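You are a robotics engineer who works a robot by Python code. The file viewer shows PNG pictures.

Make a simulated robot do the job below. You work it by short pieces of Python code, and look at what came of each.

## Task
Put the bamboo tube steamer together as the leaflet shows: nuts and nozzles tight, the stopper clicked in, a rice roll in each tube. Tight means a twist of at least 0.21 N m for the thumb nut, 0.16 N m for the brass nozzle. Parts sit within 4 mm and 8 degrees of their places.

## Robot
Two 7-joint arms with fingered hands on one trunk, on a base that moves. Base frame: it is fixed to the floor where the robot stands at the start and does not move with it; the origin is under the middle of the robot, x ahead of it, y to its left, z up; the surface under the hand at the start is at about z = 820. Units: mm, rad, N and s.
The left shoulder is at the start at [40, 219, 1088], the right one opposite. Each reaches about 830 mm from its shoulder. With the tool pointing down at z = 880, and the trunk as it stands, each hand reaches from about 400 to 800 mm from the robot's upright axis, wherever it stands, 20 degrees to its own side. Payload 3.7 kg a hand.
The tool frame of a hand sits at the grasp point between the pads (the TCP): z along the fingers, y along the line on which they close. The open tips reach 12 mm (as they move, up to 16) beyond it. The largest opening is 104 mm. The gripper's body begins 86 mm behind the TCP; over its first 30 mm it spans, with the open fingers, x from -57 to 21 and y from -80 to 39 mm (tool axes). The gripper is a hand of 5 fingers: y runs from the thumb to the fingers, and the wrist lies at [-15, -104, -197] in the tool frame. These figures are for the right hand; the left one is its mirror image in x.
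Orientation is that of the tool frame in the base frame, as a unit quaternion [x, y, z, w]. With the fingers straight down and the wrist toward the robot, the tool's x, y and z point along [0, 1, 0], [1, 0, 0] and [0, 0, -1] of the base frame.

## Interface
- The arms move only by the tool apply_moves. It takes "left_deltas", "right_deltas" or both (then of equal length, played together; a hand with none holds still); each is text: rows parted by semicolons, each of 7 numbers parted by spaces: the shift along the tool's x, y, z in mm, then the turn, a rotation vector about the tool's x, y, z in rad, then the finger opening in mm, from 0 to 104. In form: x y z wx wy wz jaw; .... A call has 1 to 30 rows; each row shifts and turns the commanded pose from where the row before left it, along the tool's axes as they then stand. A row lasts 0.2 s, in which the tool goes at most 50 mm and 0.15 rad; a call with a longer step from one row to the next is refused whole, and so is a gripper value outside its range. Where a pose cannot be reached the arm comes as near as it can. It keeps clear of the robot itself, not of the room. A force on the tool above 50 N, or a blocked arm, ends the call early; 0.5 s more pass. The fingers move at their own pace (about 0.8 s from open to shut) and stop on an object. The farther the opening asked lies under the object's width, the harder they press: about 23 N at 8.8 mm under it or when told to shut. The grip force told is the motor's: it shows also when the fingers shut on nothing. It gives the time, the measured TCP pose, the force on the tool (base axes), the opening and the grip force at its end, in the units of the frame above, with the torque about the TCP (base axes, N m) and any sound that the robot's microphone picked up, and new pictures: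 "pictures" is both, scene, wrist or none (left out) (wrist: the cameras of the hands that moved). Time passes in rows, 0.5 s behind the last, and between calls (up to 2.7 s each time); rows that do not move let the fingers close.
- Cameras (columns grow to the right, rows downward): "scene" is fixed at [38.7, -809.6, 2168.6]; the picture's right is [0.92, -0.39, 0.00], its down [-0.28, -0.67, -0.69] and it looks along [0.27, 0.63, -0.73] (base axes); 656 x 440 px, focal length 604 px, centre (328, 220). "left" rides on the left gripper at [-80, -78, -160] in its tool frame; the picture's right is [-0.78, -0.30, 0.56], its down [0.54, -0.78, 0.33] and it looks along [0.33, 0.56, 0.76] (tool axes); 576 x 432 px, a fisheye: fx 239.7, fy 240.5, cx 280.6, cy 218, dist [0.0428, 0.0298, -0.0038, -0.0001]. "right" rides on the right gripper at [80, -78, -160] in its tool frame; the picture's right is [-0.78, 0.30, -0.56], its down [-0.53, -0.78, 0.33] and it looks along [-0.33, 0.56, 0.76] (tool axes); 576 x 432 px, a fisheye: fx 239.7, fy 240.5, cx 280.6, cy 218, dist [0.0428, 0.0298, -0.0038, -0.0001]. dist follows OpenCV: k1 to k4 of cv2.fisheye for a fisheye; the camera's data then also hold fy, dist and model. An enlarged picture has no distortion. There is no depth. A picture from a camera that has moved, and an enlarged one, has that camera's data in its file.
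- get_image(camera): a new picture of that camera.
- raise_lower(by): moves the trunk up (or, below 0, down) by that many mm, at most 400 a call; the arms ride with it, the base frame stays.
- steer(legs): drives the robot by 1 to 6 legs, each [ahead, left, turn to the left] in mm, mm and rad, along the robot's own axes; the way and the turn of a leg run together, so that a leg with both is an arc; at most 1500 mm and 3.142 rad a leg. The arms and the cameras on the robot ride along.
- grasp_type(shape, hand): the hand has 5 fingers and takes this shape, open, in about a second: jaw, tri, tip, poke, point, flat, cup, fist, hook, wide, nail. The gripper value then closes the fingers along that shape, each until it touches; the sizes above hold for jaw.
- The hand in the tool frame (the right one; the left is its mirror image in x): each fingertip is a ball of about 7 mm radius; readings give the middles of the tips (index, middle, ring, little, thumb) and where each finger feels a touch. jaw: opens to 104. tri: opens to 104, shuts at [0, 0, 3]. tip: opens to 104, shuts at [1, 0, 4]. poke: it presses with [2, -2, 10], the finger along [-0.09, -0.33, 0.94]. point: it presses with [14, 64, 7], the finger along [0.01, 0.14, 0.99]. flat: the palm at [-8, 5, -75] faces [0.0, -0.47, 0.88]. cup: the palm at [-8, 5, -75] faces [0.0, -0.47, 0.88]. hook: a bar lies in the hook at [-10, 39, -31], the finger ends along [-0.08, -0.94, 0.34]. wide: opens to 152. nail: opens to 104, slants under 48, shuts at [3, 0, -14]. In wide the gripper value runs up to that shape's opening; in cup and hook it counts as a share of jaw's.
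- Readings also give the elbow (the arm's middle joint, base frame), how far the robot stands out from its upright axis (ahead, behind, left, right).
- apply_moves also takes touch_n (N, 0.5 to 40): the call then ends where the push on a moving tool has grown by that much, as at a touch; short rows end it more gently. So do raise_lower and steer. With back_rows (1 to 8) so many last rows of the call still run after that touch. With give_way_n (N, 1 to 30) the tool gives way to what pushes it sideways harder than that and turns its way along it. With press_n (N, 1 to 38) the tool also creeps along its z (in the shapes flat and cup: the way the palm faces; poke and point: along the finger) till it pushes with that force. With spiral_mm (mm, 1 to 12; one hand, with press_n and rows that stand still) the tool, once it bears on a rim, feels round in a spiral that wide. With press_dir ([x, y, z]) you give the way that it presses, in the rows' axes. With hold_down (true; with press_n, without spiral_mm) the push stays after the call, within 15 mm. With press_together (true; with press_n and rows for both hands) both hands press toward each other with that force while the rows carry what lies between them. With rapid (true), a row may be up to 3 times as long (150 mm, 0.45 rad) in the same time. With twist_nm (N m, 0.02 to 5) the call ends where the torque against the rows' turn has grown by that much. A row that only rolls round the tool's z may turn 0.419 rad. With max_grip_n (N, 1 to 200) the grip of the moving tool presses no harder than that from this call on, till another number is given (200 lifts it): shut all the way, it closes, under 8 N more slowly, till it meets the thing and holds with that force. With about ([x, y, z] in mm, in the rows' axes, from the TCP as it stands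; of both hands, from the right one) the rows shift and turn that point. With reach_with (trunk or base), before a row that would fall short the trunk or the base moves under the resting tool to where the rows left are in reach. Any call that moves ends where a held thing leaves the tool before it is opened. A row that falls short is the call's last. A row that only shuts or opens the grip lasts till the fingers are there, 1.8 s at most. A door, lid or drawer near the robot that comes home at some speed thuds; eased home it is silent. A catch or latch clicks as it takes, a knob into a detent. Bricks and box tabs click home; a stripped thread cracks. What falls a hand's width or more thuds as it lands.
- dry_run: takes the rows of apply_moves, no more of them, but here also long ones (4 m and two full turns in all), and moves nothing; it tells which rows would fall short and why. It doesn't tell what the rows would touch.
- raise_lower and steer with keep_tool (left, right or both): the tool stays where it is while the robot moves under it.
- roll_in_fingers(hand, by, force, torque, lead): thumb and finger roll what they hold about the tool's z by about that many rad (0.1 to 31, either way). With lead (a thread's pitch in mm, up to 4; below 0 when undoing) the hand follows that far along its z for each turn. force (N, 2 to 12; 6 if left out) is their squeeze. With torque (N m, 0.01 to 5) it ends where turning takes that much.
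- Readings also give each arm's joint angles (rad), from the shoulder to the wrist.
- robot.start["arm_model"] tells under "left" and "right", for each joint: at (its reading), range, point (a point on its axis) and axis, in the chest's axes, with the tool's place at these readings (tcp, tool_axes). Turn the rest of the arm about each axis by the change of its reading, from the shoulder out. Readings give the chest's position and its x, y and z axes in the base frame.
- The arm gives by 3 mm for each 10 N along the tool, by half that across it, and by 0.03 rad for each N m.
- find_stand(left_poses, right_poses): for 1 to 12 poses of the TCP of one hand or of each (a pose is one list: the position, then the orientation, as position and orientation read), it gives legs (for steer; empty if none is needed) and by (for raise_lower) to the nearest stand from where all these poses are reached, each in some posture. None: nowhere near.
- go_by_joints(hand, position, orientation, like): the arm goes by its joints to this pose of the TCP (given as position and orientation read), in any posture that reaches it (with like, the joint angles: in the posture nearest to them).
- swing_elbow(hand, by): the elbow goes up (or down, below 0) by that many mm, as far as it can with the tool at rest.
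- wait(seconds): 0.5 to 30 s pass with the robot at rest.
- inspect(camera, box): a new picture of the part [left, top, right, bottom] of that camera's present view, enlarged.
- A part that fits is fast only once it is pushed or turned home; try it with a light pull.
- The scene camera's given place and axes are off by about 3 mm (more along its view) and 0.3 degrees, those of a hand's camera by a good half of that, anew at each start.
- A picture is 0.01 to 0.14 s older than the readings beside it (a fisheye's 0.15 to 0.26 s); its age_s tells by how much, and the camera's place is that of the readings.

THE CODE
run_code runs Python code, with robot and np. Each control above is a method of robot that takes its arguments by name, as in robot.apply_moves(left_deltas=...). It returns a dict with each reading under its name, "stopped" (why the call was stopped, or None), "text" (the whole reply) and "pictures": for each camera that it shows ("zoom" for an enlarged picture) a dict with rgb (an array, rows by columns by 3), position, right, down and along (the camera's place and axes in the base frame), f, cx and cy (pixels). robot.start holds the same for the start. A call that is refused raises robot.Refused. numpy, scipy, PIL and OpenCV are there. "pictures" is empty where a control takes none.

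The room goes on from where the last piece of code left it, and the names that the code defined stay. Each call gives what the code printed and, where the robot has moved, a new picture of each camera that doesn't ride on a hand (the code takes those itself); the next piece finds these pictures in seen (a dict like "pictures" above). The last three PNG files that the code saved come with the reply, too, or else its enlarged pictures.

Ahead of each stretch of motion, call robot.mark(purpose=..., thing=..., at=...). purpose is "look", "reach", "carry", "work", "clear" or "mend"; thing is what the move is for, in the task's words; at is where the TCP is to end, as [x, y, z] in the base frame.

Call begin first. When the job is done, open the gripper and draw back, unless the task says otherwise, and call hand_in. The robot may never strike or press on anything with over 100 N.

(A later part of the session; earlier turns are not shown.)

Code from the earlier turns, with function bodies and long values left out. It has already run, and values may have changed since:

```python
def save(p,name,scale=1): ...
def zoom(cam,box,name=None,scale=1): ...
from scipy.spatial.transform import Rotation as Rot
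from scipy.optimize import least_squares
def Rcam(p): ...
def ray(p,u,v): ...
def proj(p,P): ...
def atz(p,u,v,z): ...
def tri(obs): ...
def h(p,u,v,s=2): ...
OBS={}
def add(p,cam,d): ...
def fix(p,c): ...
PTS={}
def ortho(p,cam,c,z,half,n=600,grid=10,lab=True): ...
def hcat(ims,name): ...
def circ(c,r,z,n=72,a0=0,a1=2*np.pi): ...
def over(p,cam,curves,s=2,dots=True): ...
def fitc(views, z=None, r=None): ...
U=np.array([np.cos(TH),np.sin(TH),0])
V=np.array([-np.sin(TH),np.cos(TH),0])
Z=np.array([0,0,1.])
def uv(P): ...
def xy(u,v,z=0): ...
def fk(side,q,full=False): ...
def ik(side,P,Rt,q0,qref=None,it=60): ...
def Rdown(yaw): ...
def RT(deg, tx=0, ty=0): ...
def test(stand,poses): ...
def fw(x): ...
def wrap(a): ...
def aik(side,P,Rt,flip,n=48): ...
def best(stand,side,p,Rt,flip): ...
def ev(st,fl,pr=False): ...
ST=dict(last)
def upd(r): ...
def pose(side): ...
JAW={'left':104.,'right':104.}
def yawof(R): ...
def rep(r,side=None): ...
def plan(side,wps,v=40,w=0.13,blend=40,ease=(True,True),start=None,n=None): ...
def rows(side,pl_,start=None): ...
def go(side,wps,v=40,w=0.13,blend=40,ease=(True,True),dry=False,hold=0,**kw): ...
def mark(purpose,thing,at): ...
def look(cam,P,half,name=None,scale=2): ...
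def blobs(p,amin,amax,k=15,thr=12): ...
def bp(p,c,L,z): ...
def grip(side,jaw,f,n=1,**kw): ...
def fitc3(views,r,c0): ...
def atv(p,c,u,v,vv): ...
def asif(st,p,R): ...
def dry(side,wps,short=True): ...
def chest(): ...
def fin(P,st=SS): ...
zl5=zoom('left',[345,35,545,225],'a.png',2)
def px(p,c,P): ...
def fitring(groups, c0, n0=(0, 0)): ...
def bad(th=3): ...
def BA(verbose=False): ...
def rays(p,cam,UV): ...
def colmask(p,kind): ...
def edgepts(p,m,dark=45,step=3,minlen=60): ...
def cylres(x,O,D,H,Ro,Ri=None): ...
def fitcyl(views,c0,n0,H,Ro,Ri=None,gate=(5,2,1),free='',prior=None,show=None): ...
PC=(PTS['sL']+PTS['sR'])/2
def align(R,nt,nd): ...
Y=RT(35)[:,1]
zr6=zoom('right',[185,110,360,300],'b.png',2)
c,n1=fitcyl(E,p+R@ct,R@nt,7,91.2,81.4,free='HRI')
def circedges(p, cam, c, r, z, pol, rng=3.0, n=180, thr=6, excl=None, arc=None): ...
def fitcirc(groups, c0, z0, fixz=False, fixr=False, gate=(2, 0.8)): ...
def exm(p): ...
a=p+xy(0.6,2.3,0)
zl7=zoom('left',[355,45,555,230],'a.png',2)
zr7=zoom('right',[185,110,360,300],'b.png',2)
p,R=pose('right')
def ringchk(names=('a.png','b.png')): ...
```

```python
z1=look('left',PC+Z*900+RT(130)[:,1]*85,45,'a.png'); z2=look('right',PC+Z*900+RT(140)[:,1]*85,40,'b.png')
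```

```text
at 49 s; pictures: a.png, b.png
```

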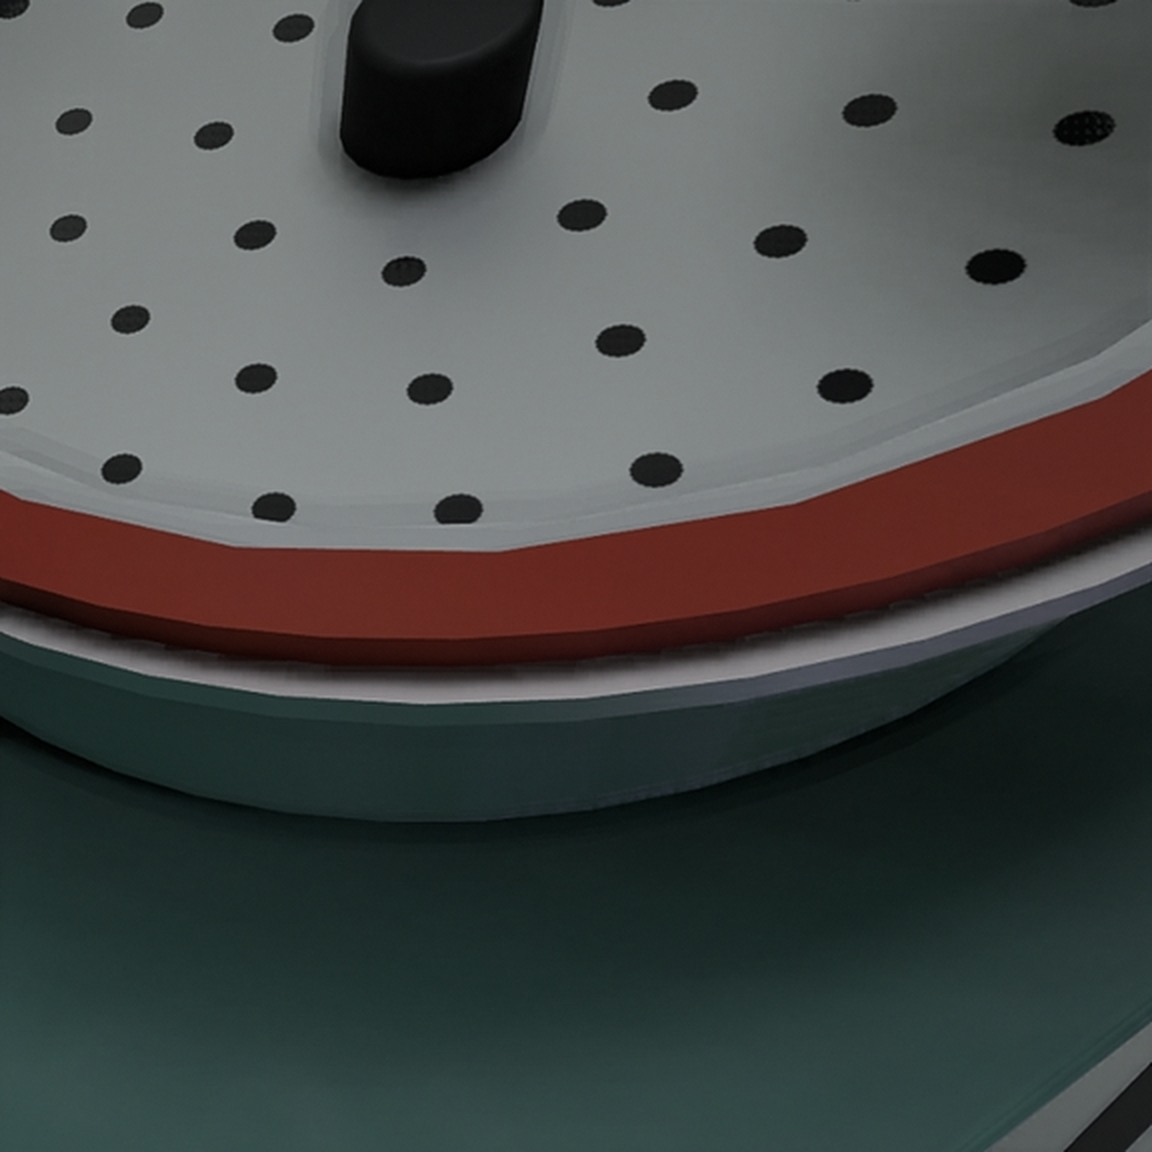

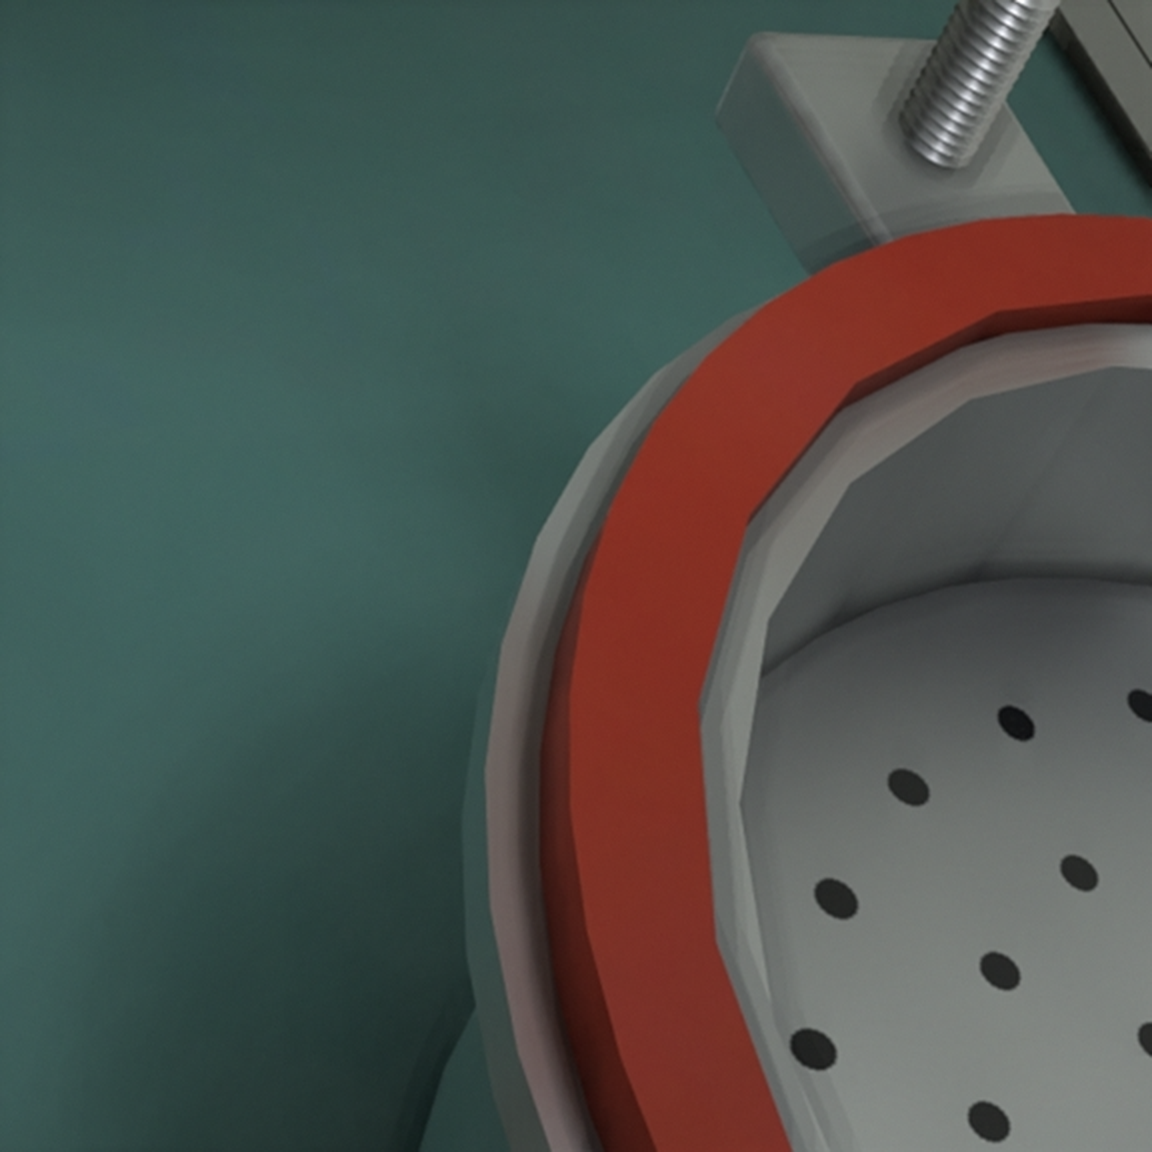

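```python
p,R=pose('right')
mark('clear','gasket',p+Z*70)
grip('right',22,10)
go('right',[(p+Z*25,R,26),(xy(495,325,975),RT(42),44)],v=[14,30],blend=20)
zl7=zoom('left',[355,75,555,230],'a.png',2); zr7=look('right',PC+Z*900,120,'b.png')
for p_,c_ in [(zl7,'left'),(zr7,'right')]:
    g_=[(p_,c_,circedges(p_,c_,PC+V*1.,74.6,899.5,1,excl=exm(p_),thr=4),74.6,0)]
    print(c_); fitcirc(g_,PC,899.5,fixr=True)
    fitcyl([(p_,c_,edgepts(p_,colmask(p_,'red')))],PC+Z*904,Z,7,91.6,82)
```

```text
t 49.9 stopped: None
  > right joints allow a turn about the tool's z of: [1.396, -2.269]
  right uvz [480.73 353.84 891.4 ] yaw 34.3 zax [ 0.03  0.09 -0.99] F [-0.02  0.32  0.9 ] T [-0.01  0.    0.01] w 23.0 g 0.0
    q [1.279, 0.07, -1.904, 2.164, 0.4, -1.508, 1.761] elbow [ 572.   31. 1122.]
     right_mean force [-0.21, 0.19, 0.37]
    tips [[1.8, 18.7, -14.5], [-7.4, -4.5, -47.9], [-25.7, -6.5, -58.2], [-36.1, -8.2, -62.5], [1.6, -20.0, -15.6]]
t 51.7 stopped: None
  > right joints allow a turn about the tool's z of: [1.571, -4.189]
  right uvz [493.85 325.44 975.2 ] yaw 42.0 zax [-0.01 -0.   -1.  ] F [-0.42  0.74  0.2 ] T [0.   0.01 0.01] w 43.1 g 0.0
    q [1.478, 0.187, -1.688, 2.285, 0.77, -1.478, 1.525] elbow [ 588.   -4. 1190.]
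left
  circ [546.48 400.93 899.39] r [np.float64(74.6)] inl 119 / 119 rms 0.21
  fit [548.26 400.14 903.68] n [-0. -0.  1.] H,R [ 7.  91.6 82. ] inl 368 / 800 rms 0.38
right
  circ [547.64 402.89 898.5 ] r [np.float64(74.6)] inl 115 / 115 rms 0.20
  fit [549.41 401.17 903.13] n [-0.  0.  1.] H,R [ 7.  91.6 82. ] inl 473 / 550 rms 0.35
at 52 s; pictures: scene, a.png, b.png
```

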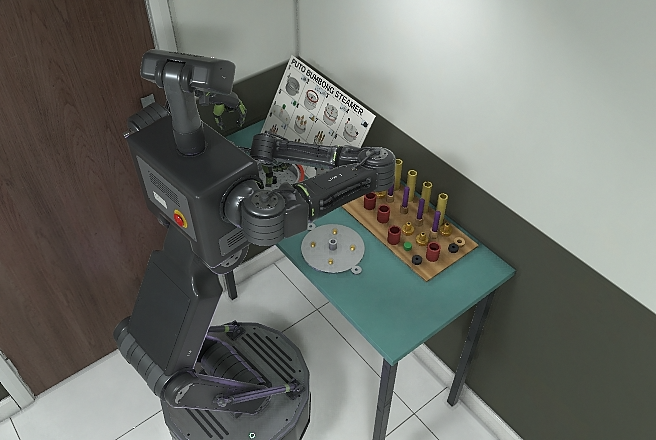

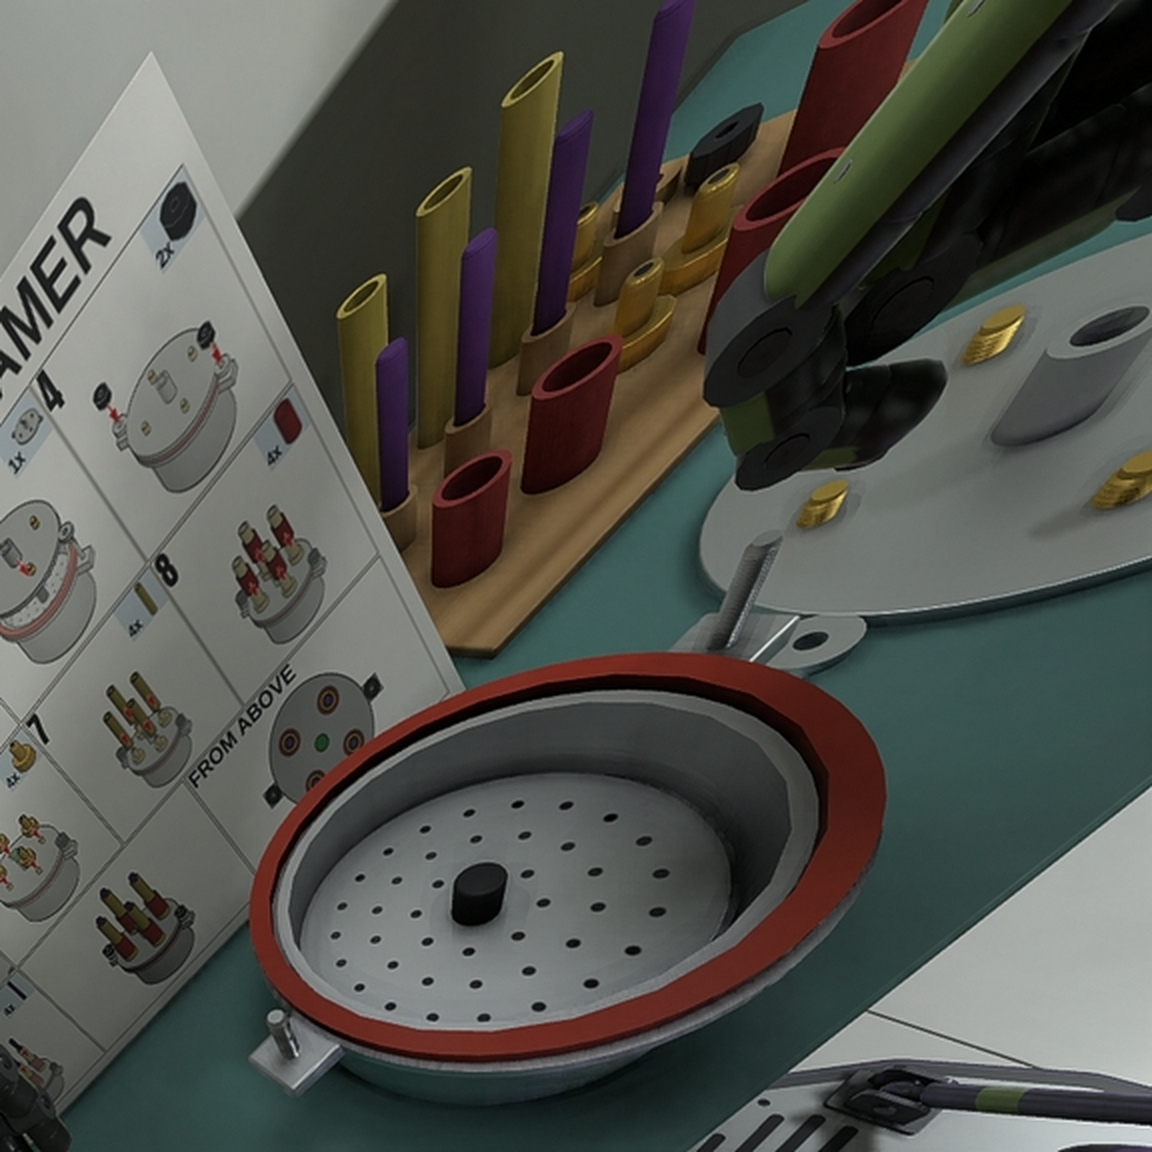

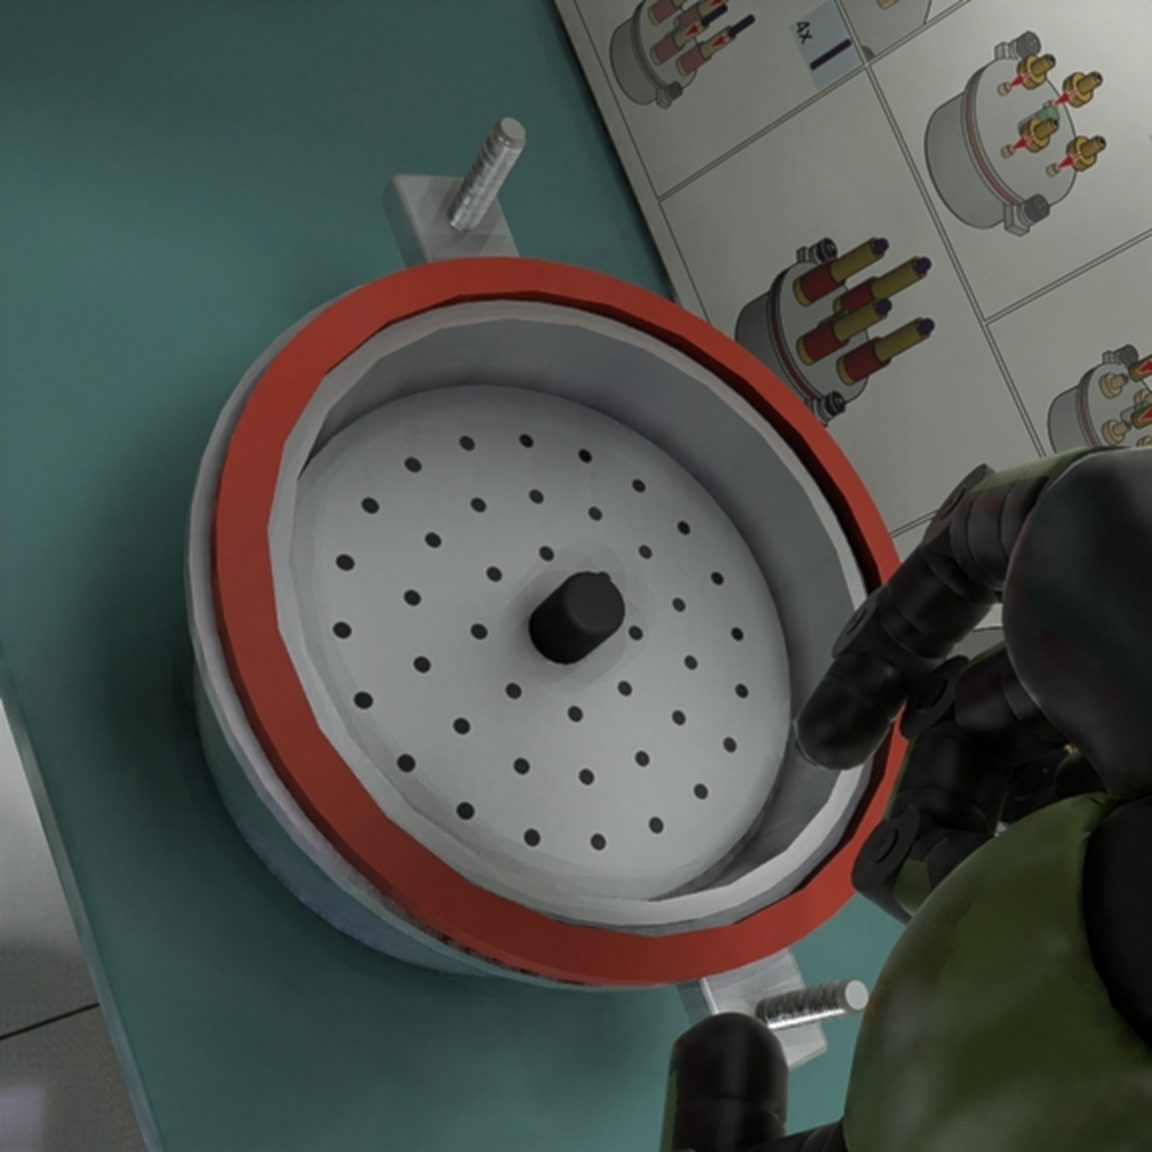

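```python
add(zr7,'right',dict(sL=(511,132),sR=(855,995)))
for k,(u,v) in dict(sL=(511,132),sR=(855,995)).items(): print(k,uv(atz(fix(zr7,'right'),*h(zr7,u,v)[1:],930)),uv(PTS[k]))
LN=PTS['neck'].copy(); LN[2]=0
mark('reach','lid',LN+Z*842)
r=robot.grasp_type(shape='tri',hand='right'); upd(r); JAW['right']=104
wp=[(xy(535,190,975),RT(58),70),(LN+Z*890,RT(60),52)]
go('right',wp+[(LN+Z*842,)],dry=True)
```

```text
sL [546.58 506.51 930.  ] [547.   506.42 929.99]
sR [545.12 296.99 930.  ] [545.53 294.29 929.97]
10 rows; every row is in reach
right fingertips at the last pose, as now bent (base frame): [[509.0, 307.0, 837.0], [526.0, 304.0, 837.0], [525.0, 237.0, 897.0], [536.0, 234.0, 903.0], [488.0, 193.0, 839.0]]
at 53 s; pictures: scene
```

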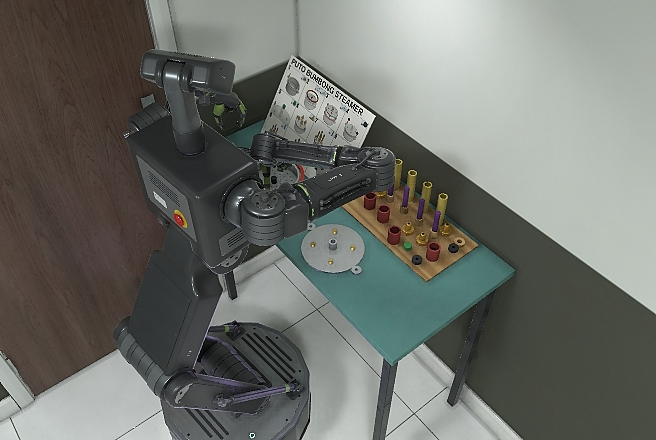

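```python
go('right',wp,blend=60)
zr8=look('right',LN+Z*835,125,'a.png'); zr8n=look('right',LN+Z*850,40,'b.png')
print(px(zr8,'right',[PTS[k] for k in ['eL','eR','neck','l1','l2','l3','l4']]),px(zr8n,'right',PTS['neck']))
```

```text
t 57.5 stopped: None
  > right joints allow a turn about the tool's z of: [2.094, -0.349]
  right uvz [550.23 107.96 889.5 ] yaw 60.0 zax [-0.    0.01 -1.  ] F [0.73 0.01 0.2 ] T [ 0.   -0.03  0.  ] w 51.2 g 0.0
    q [1.438, 1.121, -1.997, 2.342, 0.761, -0.646, 0.597] elbow [ 452. -256. 1191.]
[[611.3 161.6]
 [671.5 918.7]
 [679.1 472.2]
 [757.6 345.7]
 [792.9 614.7]
 [509.5 669.1]
 [500.5 335.6]] [[622.3 535.2]]
at 58 s; pictures: scene, a.png, b.png
```

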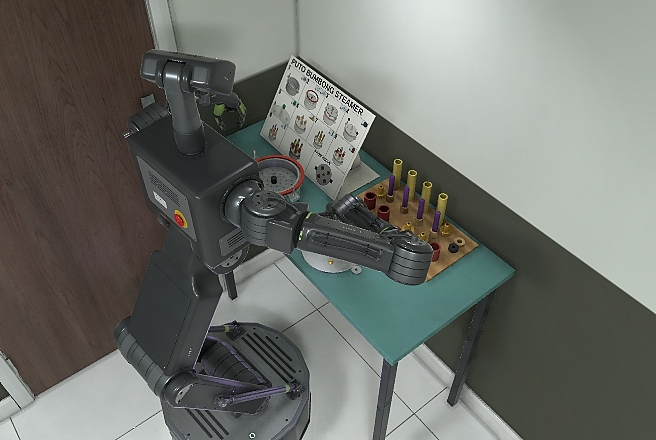

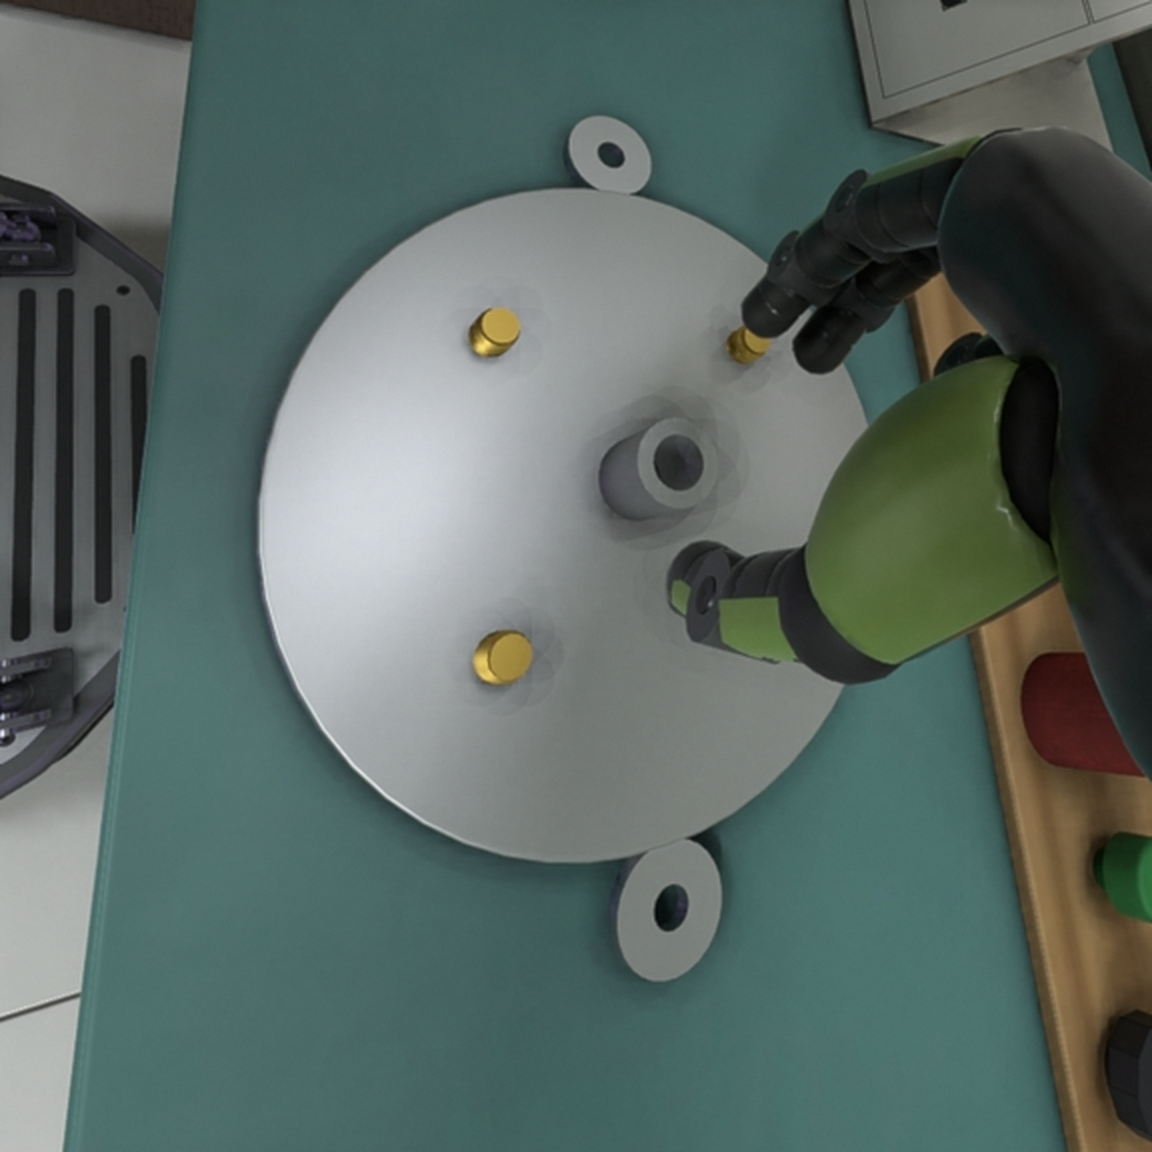

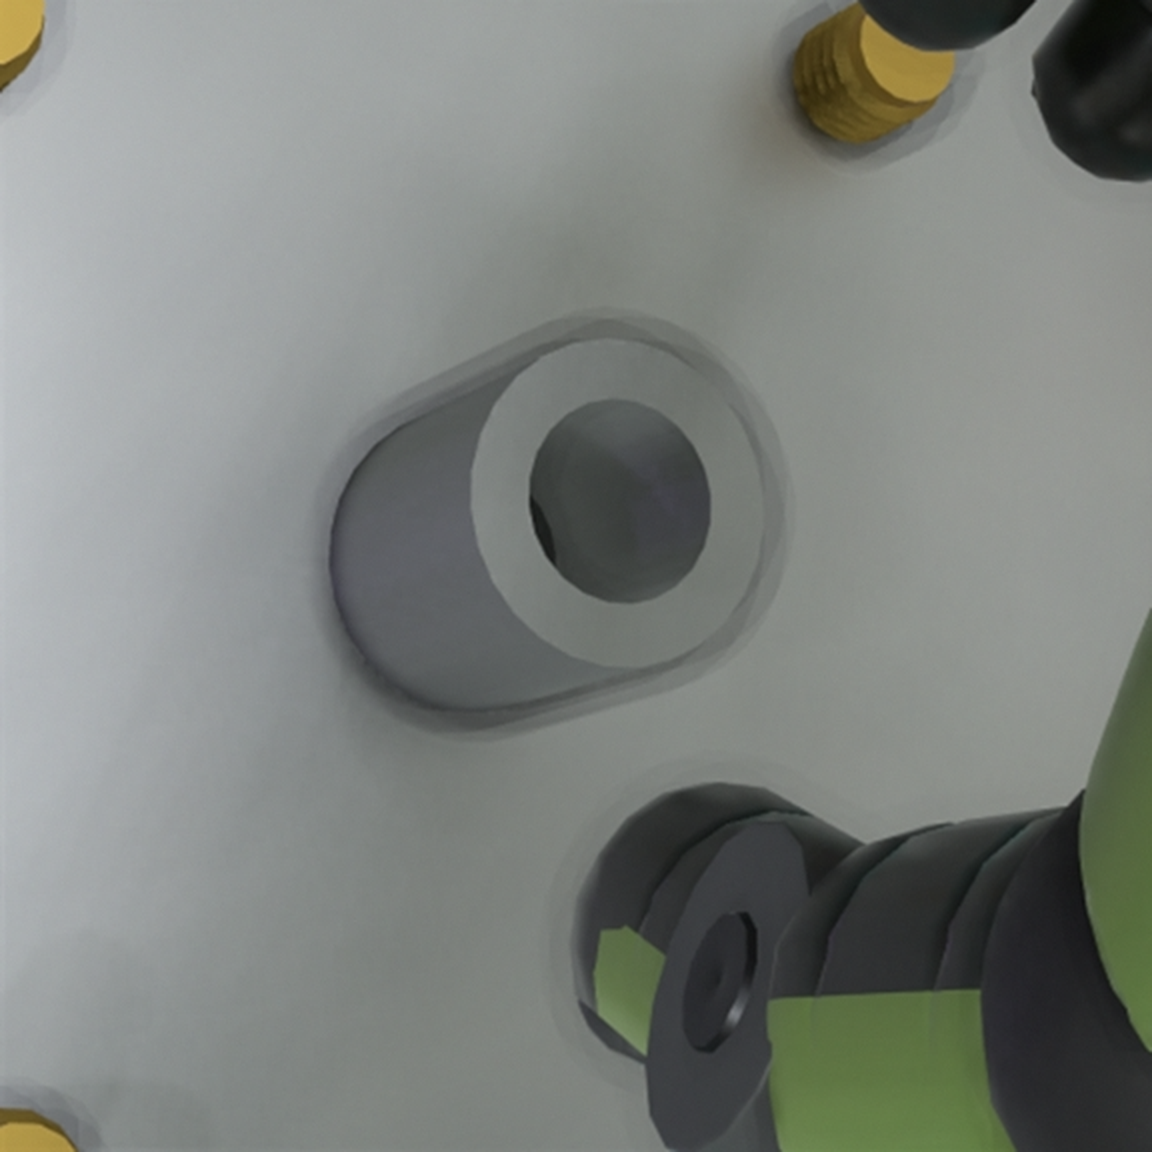

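```python
add(zr8,'right',dict(eL=(611,155),eR=(671,908),l3=(509,657),l4=(500,326))); add(zr8n,'right',dict(neck=(620,501),l1=(907,58)))
s=BA()
def perview():
    D_={}
    for k,o in OBS.items():
        if k in PTS and len(o)>1:
            for cam,p,u,v in o:
                oo,d=ray(fix(p,cam),u,v); e=(oo+d*((PTS[k]-oo)@d))-PTS[k]; D_.setdefault((cam,tuple(uv(p['position']).round())),[]).append(uv(e))
    for k,e in D_.items(): print(k[0],np.array(k[1]),len(e),np.mean(e,0),np.std(e,0))
perview()
for k in ['sL','sR','neck','eL','eR']: print(k,uv(PTS[k]))
```

```text
cal [[-2.86 -1.9   5.62 -4.33 -0.42 -6.03]
 [ 0.41  0.63 -1.81 -2.12 -1.04 -2.38]
 [ 0.45  1.99  0.69  0.07  1.61 -4.68]
 [-0.41 -0.77  0.62  0.36 -0.27  0.35]] cost 48.2 pose noise 0.22 0.45
scene [-178. -791. 2169.] 42 [0.02 0.03 0.03] [0.19 0.21 0.21]
left [ 388.  260. 1260.] 43 [ 0.19 -0.18  0.33] [0.29 0.33 0.29]
right [ 367.   21. 1307.] 35 [0.5  0.48 0.56] [0.35 0.37 0.39]
left [ 440.  563. 1128.] 10 [-0.32 -0.05 -0.3 ] [0.3  0.29 0.55]
right [ 378.  -91. 1075.] 20 [-0.17 -0.35 -0.03] [0.38 0.56 0.33]
right [ 364.  377. 1151.] 8 [ 0.06 -0.51  0.39] [0.13 0.15 0.17]
right [ 443.   80. 1049.] 6 [-0.02  0.33  0.08] [0.09 0.17 0.1 ]
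left [ 537.  525. 1056.] 10 [-1.39  0.13 -0.03] [0.21 0.3  0.17]
left [ 529.  523. 1000.] 1 [-0.5  -0.04 -0.12] [0. 0. 0.]
right [ 385.  332. 1135.] 2 [-0.12  0.27 -0.23] [0.03 0.45 0.04]
left [ 491.  299. 1097.] 1 [-0.74 -1.07 -0.22] [0. 0. 0.]
left [ 494.  300. 1045.] 1 [ 0.48 -0.57  0.24] [0. 0. 0.]
left [ 493.  299. 1174.] 1 [-0.15 -1.69 -0.  ] [0. 0. 0.]
sL [546.39 507.36 929.4 ]
sR [544.94 295.71 929.39]
neck [547.62 108.6  853.43]
eL [546.62 214.32 827.21]
eR [548.77   2.8  827.13]
at 58 s; pictures: none, as the robot has not moved
```

```python
LN=atz(fix(zr8n,'right'),*h(zr8n,620,501)[1:],853.4); LN[2]=0; print(uv(LN))
go('right',[(LN+Z*868,RT(60),46),(LN+Z*843,RT(60),40)],v=16,blend=10)
zr9=look('right',LN+Z*845,40,'a.png'); p,R=pose('right'); print(ST['right_fingertips'])
print(px(zr9,'right',LN+Z*853.4), px(zr9,'right',np.array(ST['right_fingertips'])@R.T+p))
```

```text
[547.69 108.88   0.  ]
t 58.9 stopped: None
  > right joints allow a turn about the tool's z of: [2.094, -0.349]
  right uvz [548.76 108.67 843.4 ] yaw 60.0 zax [ 0. -0. -1.] F [-0.22 -0.04  0.6 ] T [ 0.01  0.01 -0.02] w 40.3 g 0.1
    q [1.279, 1.075, -1.981, 2.257, 0.583, -0.602, 0.665] elbow [ 458. -251. 1166.]
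[[9.6, 27.2, 3.8], [-9.0, 26.9, 4.2], [-25.1, -7.0, -55.7], [-36.1, -8.2, -62.5], [0.6, -27.6, 2.7]]
[[649.8 528.2]] [[ 573.6  213. ]
 [ 748.   337.5]
 [1389.6  676.9]
 [1605.5  764.2]
 [ 430.5  913.5]]
at 59 s; pictures: scene, a.png
```

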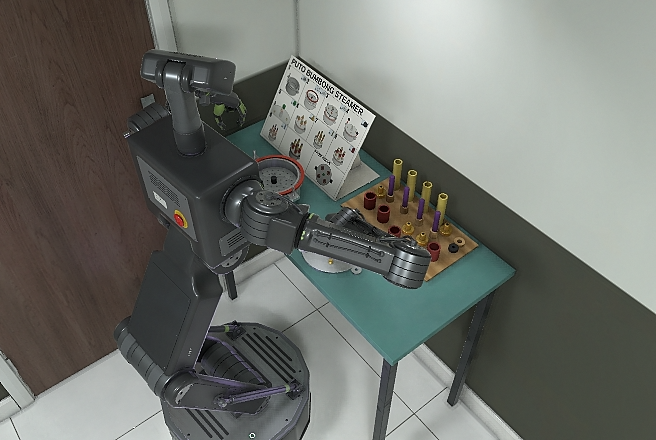

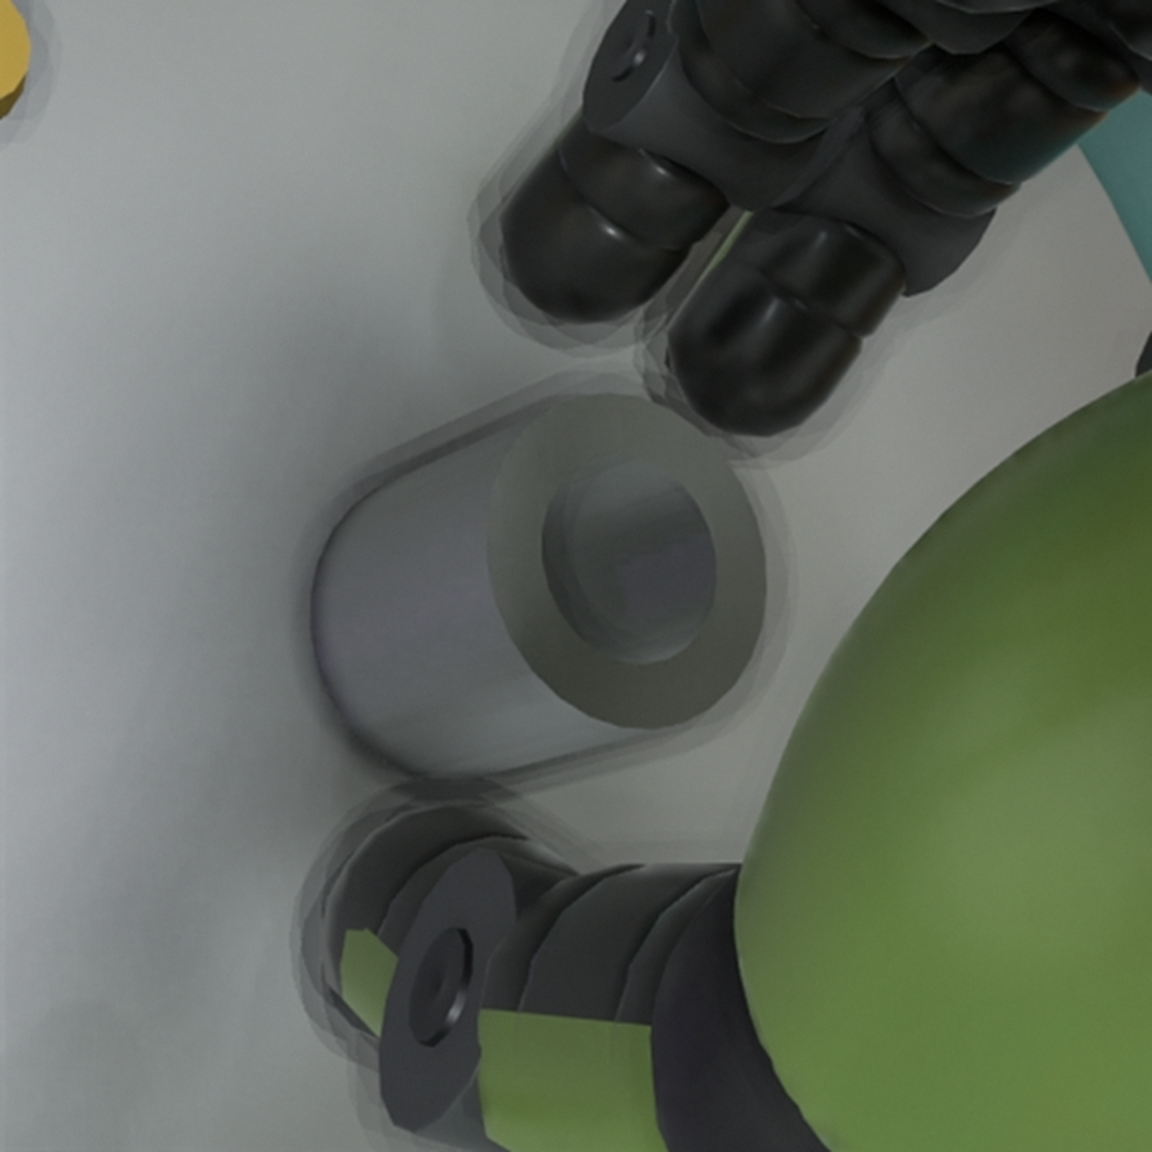

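```python
p,R=pose('right')
print('cam in tool',R.T@(zr9['position']-p),(R.T@Rcam(zr9)).T.round(4))
q=fix(zr9,'right'); print('fixed',R.T@(q['position']-p))
N_=atz(q,*h(zr9,629,561)[1:],853.4); print(uv(N_),R.T@(N_-p))
for (u,v),t in zip([(587,233),(753,346)],ST['right_fingertips'][:2]):
    P_=atz(q,*h(zr9,u,v)[1:],(p+R@t)[2]); print(R.T@(P_-p),t)
c_,res_=fitc([(zr9,'right',[(487,520),(510,432),(600,393),(700,432),(766,580),(745,675),(650,728),(555,690),(503,610)])],z=853.4); print(c_[2],R.T@(np.r_[c_[:2],853.4]-p),res_)
c_,res_=fitc([(zr9,'right',[(542,545),(565,478),(625,458),(690,492),(717,570),(695,640),(640,663),(570,625)])],z=853.4); print(c_[2],res_)
c_,res_=fitc([(zr9,'right',[(314,610),(330,535),(365,497),(335,700),(385,757),(450,779)])],z=827.2); print(c_[2],R.T@(np.r_[c_[:2],827.2]-p),res_)
```

```text
cam in tool [  78.48  -78.69 -159.25] [[-0.78  0.3  -0.56]
 [-0.54 -0.78  0.33]
 [-0.33  0.56  0.76]]
fixed [  76.84  -79.72 -158.32]
[545.57 106.58 853.4 ] [  1.68  -3.4  -10.01]
[ 7.89 26.33  3.81] [9.6, 27.2, 3.8]
[-9.69 26.48  4.2 ] [-9.0, 26.9, 4.2]
11.808289017886986 [  1.67  -2.96 -10.01] [-0.1  0.6 -0.1 -0.2 -0.1  0.3  0.1 -0.1 -0.3]
7.3294517065713185 [ 0.   0.1 -0.2  0.1 -0.   0.1 -0.1 -0. ]
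199608.55018915902 [ 147386.89 -134627.27    -636.9 ] [-3.2 -0.1  3.7 -3.6 -0.8  4. ]
at 59 s; pictures: none, as the robot has not moved
```

```python
p,R=pose('right')
go('right',[(p+R@[2.3,-2.6,0],R,30)],v=2,ease=(False,False))
grip('right',0,18)
zr9=look('right',LN+Z*845,40,'a.png',1)
```

```text
t 59.8 stopped: None
  > right joints allow a turn about the tool's z of: [2.094, -0.349]
  right uvz [546.57 107.1  842.7 ] yaw 60.0 zax [ 0.01 -0.   -1.  ] F [-0.18  0.47  0.5 ] T [-0.03 -0.    0.01] w 31.2 g 0.0
    q [1.271, 1.079, -1.979, 2.264, 0.567, -0.607, 0.672] elbow [ 455. -253. 1163.]
t 61.3 stopped: None
  > right joints allow a turn about the tool's z of: [2.094, -0.349]
  right uvz [547.3  108.25 840.7 ] yaw 60.2 zax [-0.   -0.01 -1.  ] F [-1.38  0.28  0.8 ] T [-0.02  0.05  0.01] w 17.3 g 12.3
    q [1.276, 1.073, -1.983, 2.26, 0.583, -0.613, 0.667] elbow [ 454. -250. 1164.]
     right_mean force [-0.39, -0.1, 0.43]
     right_touch [[5.3, 10.6, 3.8], [-6.9, 11.2, 4.3], None, None, [-0.3, -11.1, 2.2]]
    tips [[9.1, 13.9, 4.2], [-9.4, 16.0, 3.8], [-25.7, -6.7, -59.8], [-36.0, -7.8, -66.4], [-0.1, -16.4, 3.0]]
at 61 s; pictures: scene, a.png
```

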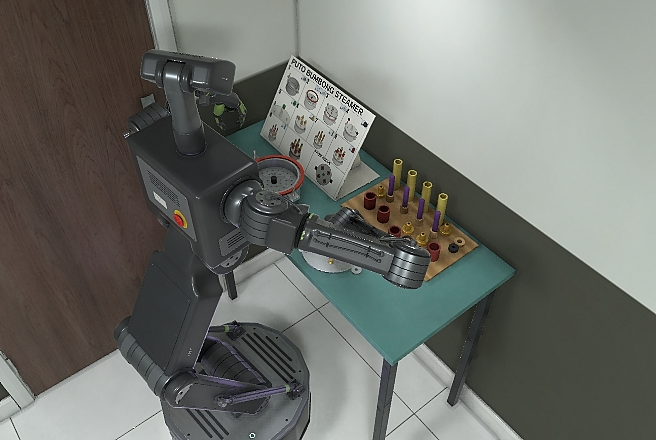

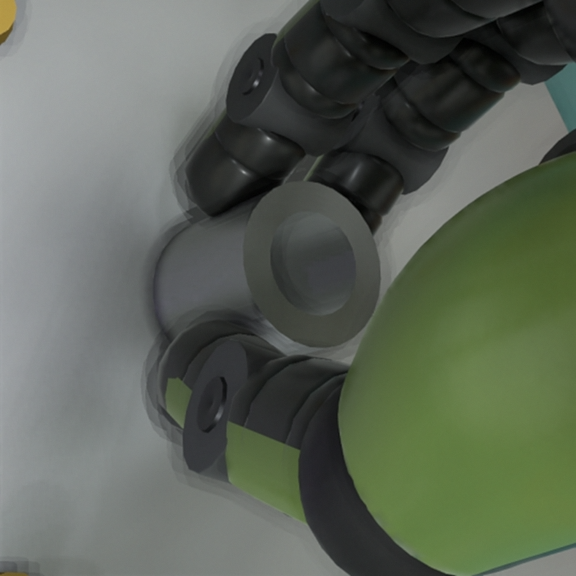

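```python
PC=(PTS['sL']+PTS['sR'])/2; PC[2]=0
dS=PTS['sL']-PTS['sR']; dE=PTS['eL']-PTS['eR']; dy=np.degrees(np.arctan2(dS@V,dS@U)-np.arctan2(dE@V,dE@U)); print(dy)
p,R=pose('right')
mark('carry','lid',PC+Z*925)
go('right',[(p+Z*25,),(p+Z*140+V*15,),(PC+Z*981,RT(60+dy)),(PC+Z*964,)],v=[14,32,34,12],blend=45)
print(ST['right_fingertips'])
zr10=look('right',PC+Z*945,135,'a.png'); zl10=zoom('left',[350,45,560,230],'b.png',2)
```

```text
-0.976566616908044
t 65.5 stopped: None
  > right joints allow a turn about the tool's z of: [1.745, -2.443]
  right uvz [542.63 399.34 965.7 ] yaw 59.2 zax [ 0. -0. -1.] F [-0.53 -0.79 -5.4 ] T [ 0.01  0.01 -0.03] w 15.9 g 17.8
    q [1.548, 0.099, -1.735, 1.925, 0.915, -1.065, 1.1] elbow [ 585.   23. 1207.]
     right_touch [[4.1, 9.4, 2.1], [-6.8, 13.2, 4.4], None, None, [-2.6, -9.8, 1.6]]
[[8.4, 10.4, 3.4], [-7.9, 17.1, 3.6], [-25.8, -4.1, -66.0], [-36.4, -4.4, -69.5], [-1.2, -14.2, 1.2]]
at 66 s; pictures: scene, a.png, b.png
```

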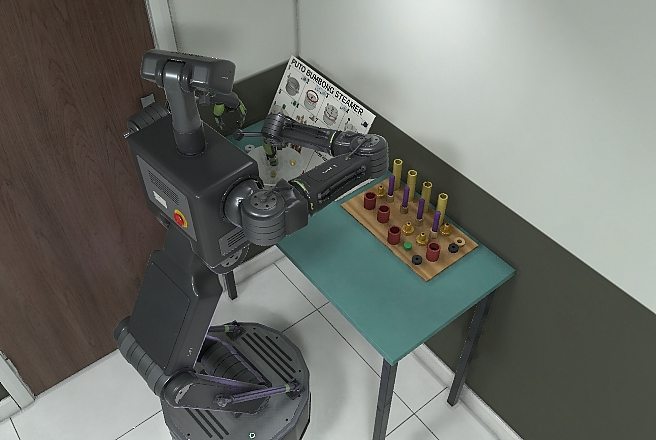

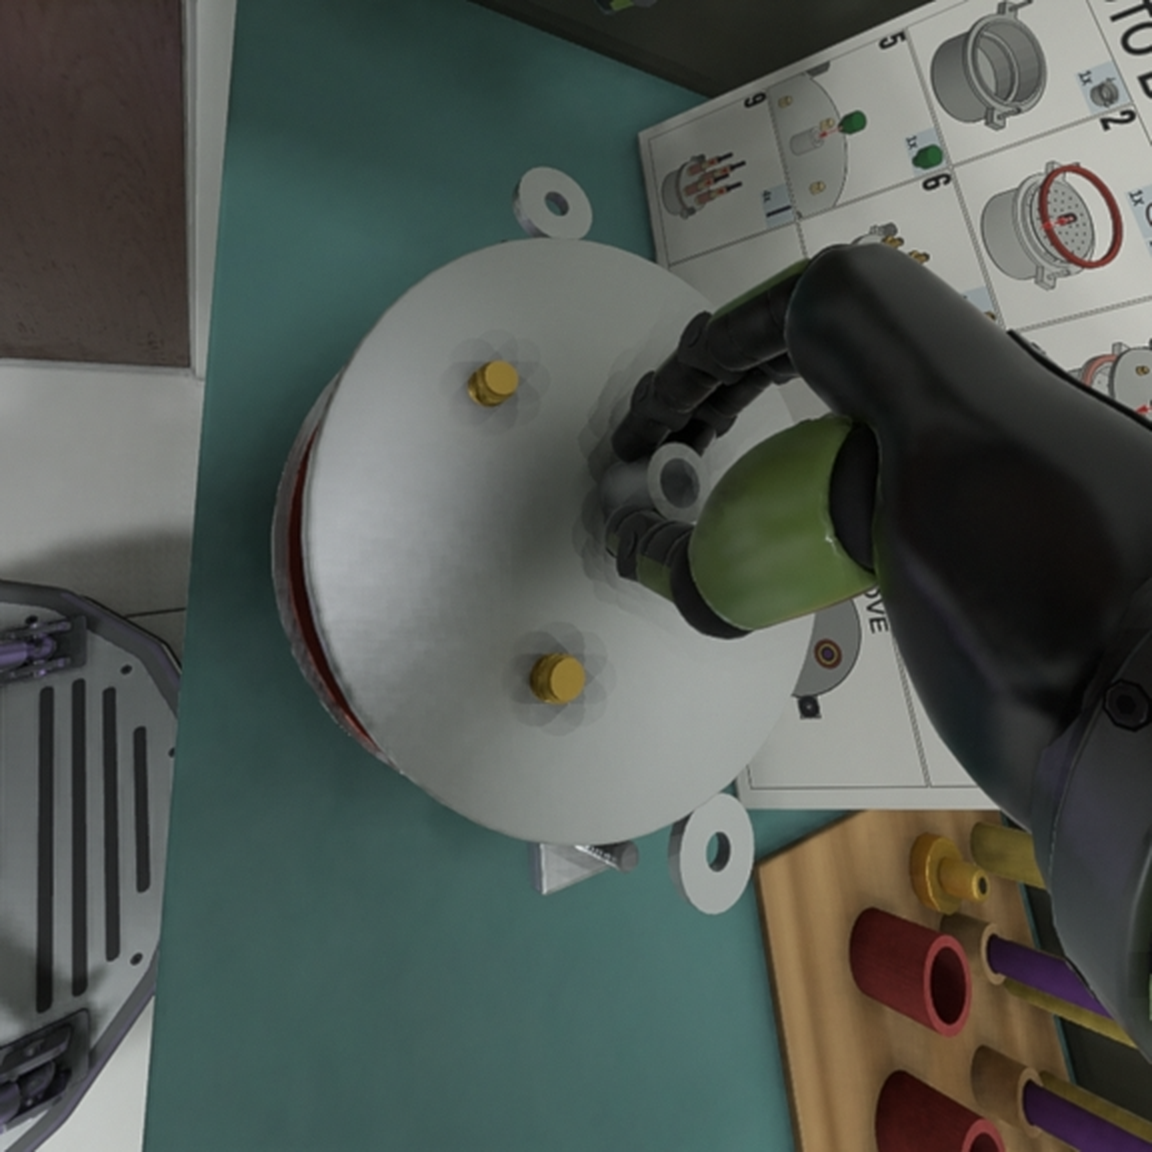

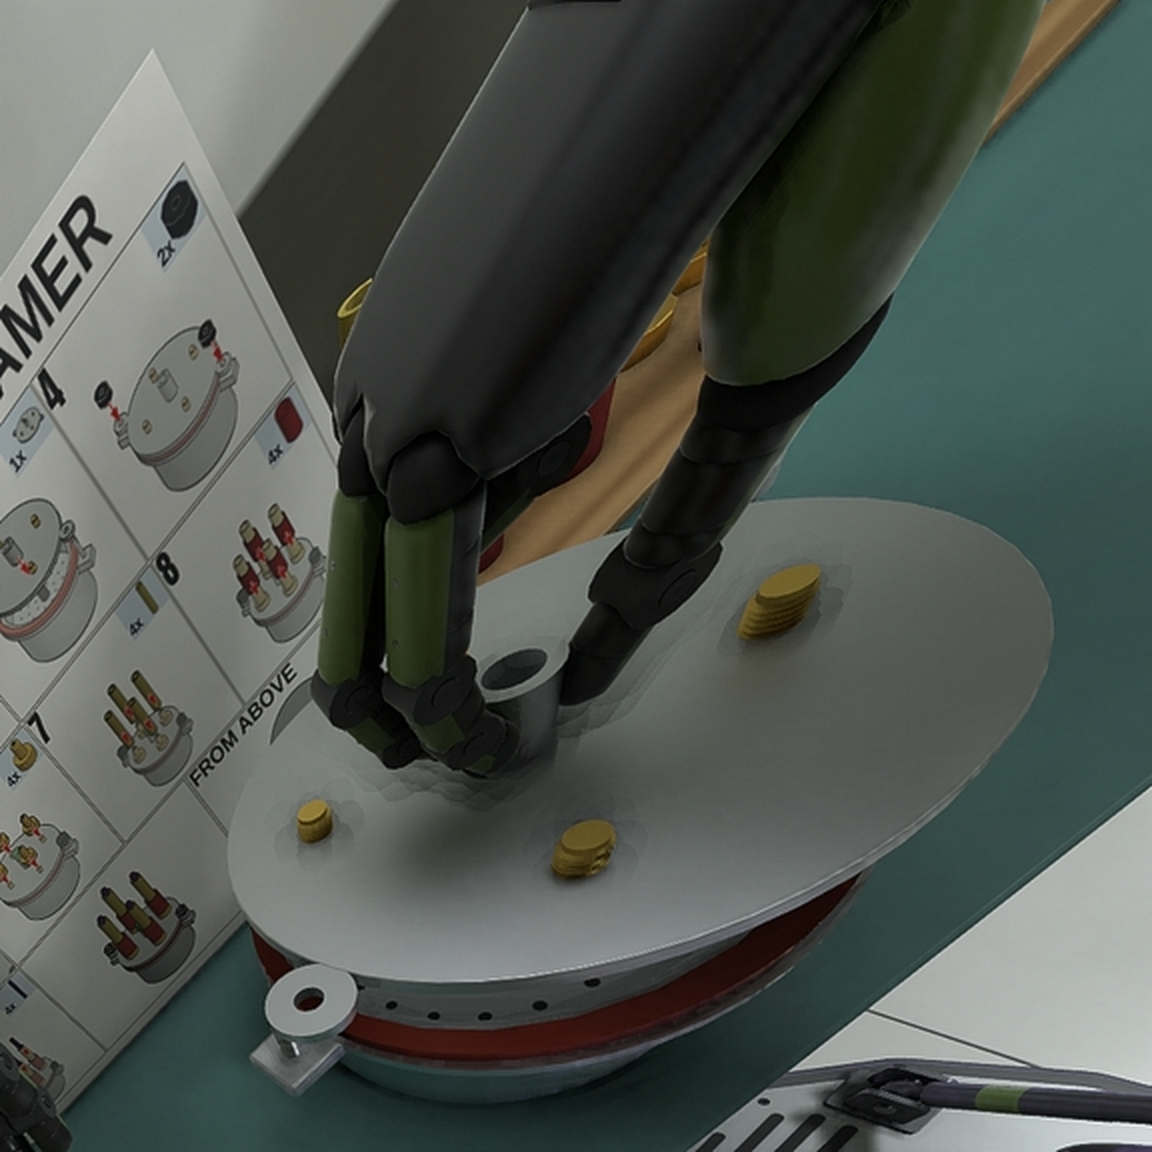

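```python
LID={k:PTS[k]-np.r_[PTS['neck'][:2],827.2] for k in ['eL','eR','neck','l1','l2','l3','l4']}
SL=atz(fix(zl5,'left'),*h(zl5,264,1030)[1:],929.4); SR=atz(fix(zl5,'left'),*h(zl5,765,541)[1:],929.4); print(uv(SL),uv(SR),np.linalg.norm(SL-SR))
SL=(SL+PTS['sL'])/2; SR=PTS['sR'].copy()
def lidfit(views,c0):
    def f(x):
        Rl=Rot.from_rotvec(x[3:6]).as_matrix(); o=[x[6:9]/1.0,x[9:12]/0.002]
        for p_,cam,d in views:
            q=fix(p_,cam)
            if cam=='right': q=fix(q,x[6:12])
            for k,(u,v) in d.items():
                P=x[:3]+Rl@LID[k] if k in LID else dict(sL=SL,sR=SR)[k]
                oo,dd=ray(q,*h(p_,u,v)[1:]); o.append(np.cross(P-oo,dd)/0.25)
        return np.concatenate(o)
    s=least_squares(f,np.r_[c0,np.zeros(9)],x_scale=[1,1,1,.01,.01,.01,1,1,1,.002,.002,.002]); x=s.x; Rl=Rot.from_rotvec(x[3:6]).as_matrix()
    eL=x[:3]+Rl@LID['eL']; eR=x[:3]+Rl@LID['eR']; n=Rl[:,2]
    print('lid',uv(x[:3]),'n',uv(n).round(3),'camerr',x[6:9],x[9:]*1000,'res',np.linalg.norm(s.fun[6:].reshape(-1,3),axis=1).round(1)*.25)
    print(' ear bottoms - studs: L',uv(eL-n*7-SL),'R',uv(eR-n*7-SR))
    return x[:3],Rl,eL,eR
c,Rl,eL,eR=lidfit([(zr10,'right',dict(eL=(557,203),eR=(718,851),neck=(680,483),l4=(500,378),l3=(566,679),sR=(628,857))),(zl10,'left',dict(eL=(310,999),neck=(516,669),l1=(313,810),l4=(588,836),l3=(789,583)))],PC+Z*950)
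def lidcorr(c,Rl,eL,eR):
    a=(eL-eR)/np.linalg.norm(eL-eR); n=Rl[:,2]; n=n-a*(a@n); A=np.c_[a,np.cross(n,a),n]
    b=(SL-SR)*[1,1,0]; b/=np.linalg.norm(b); B=np.c_[b,np.cross(Z,b),Z]
    return B@A.T
print('turn needed',np.degrees(uv(Rot.from_matrix(lidcorr(c,Rl,eL,eR)).as_rotvec())))
```

```text
[546.   506.98 929.4 ] [545.01 294.49 929.4 ] 212.49076343407037
lid [547.31 398.75 948.55] n [ 0.04 -0.02  1.  ] camerr [-0.83  0.28  0.87] [-0.32 -0.7  -5.16] res [0.2  0.1  0.38 0.1  0.25 0.6  0.12 0.4  0.15 0.23 0.07]
 ear bottoms - studs: L [-16.97  -4.11  14.93] R [20.09 -1.05  9.33]
turn needed [ -1.35  -2.11 -10.11]
at 66 s; pictures: none, as the robot has not moved
```

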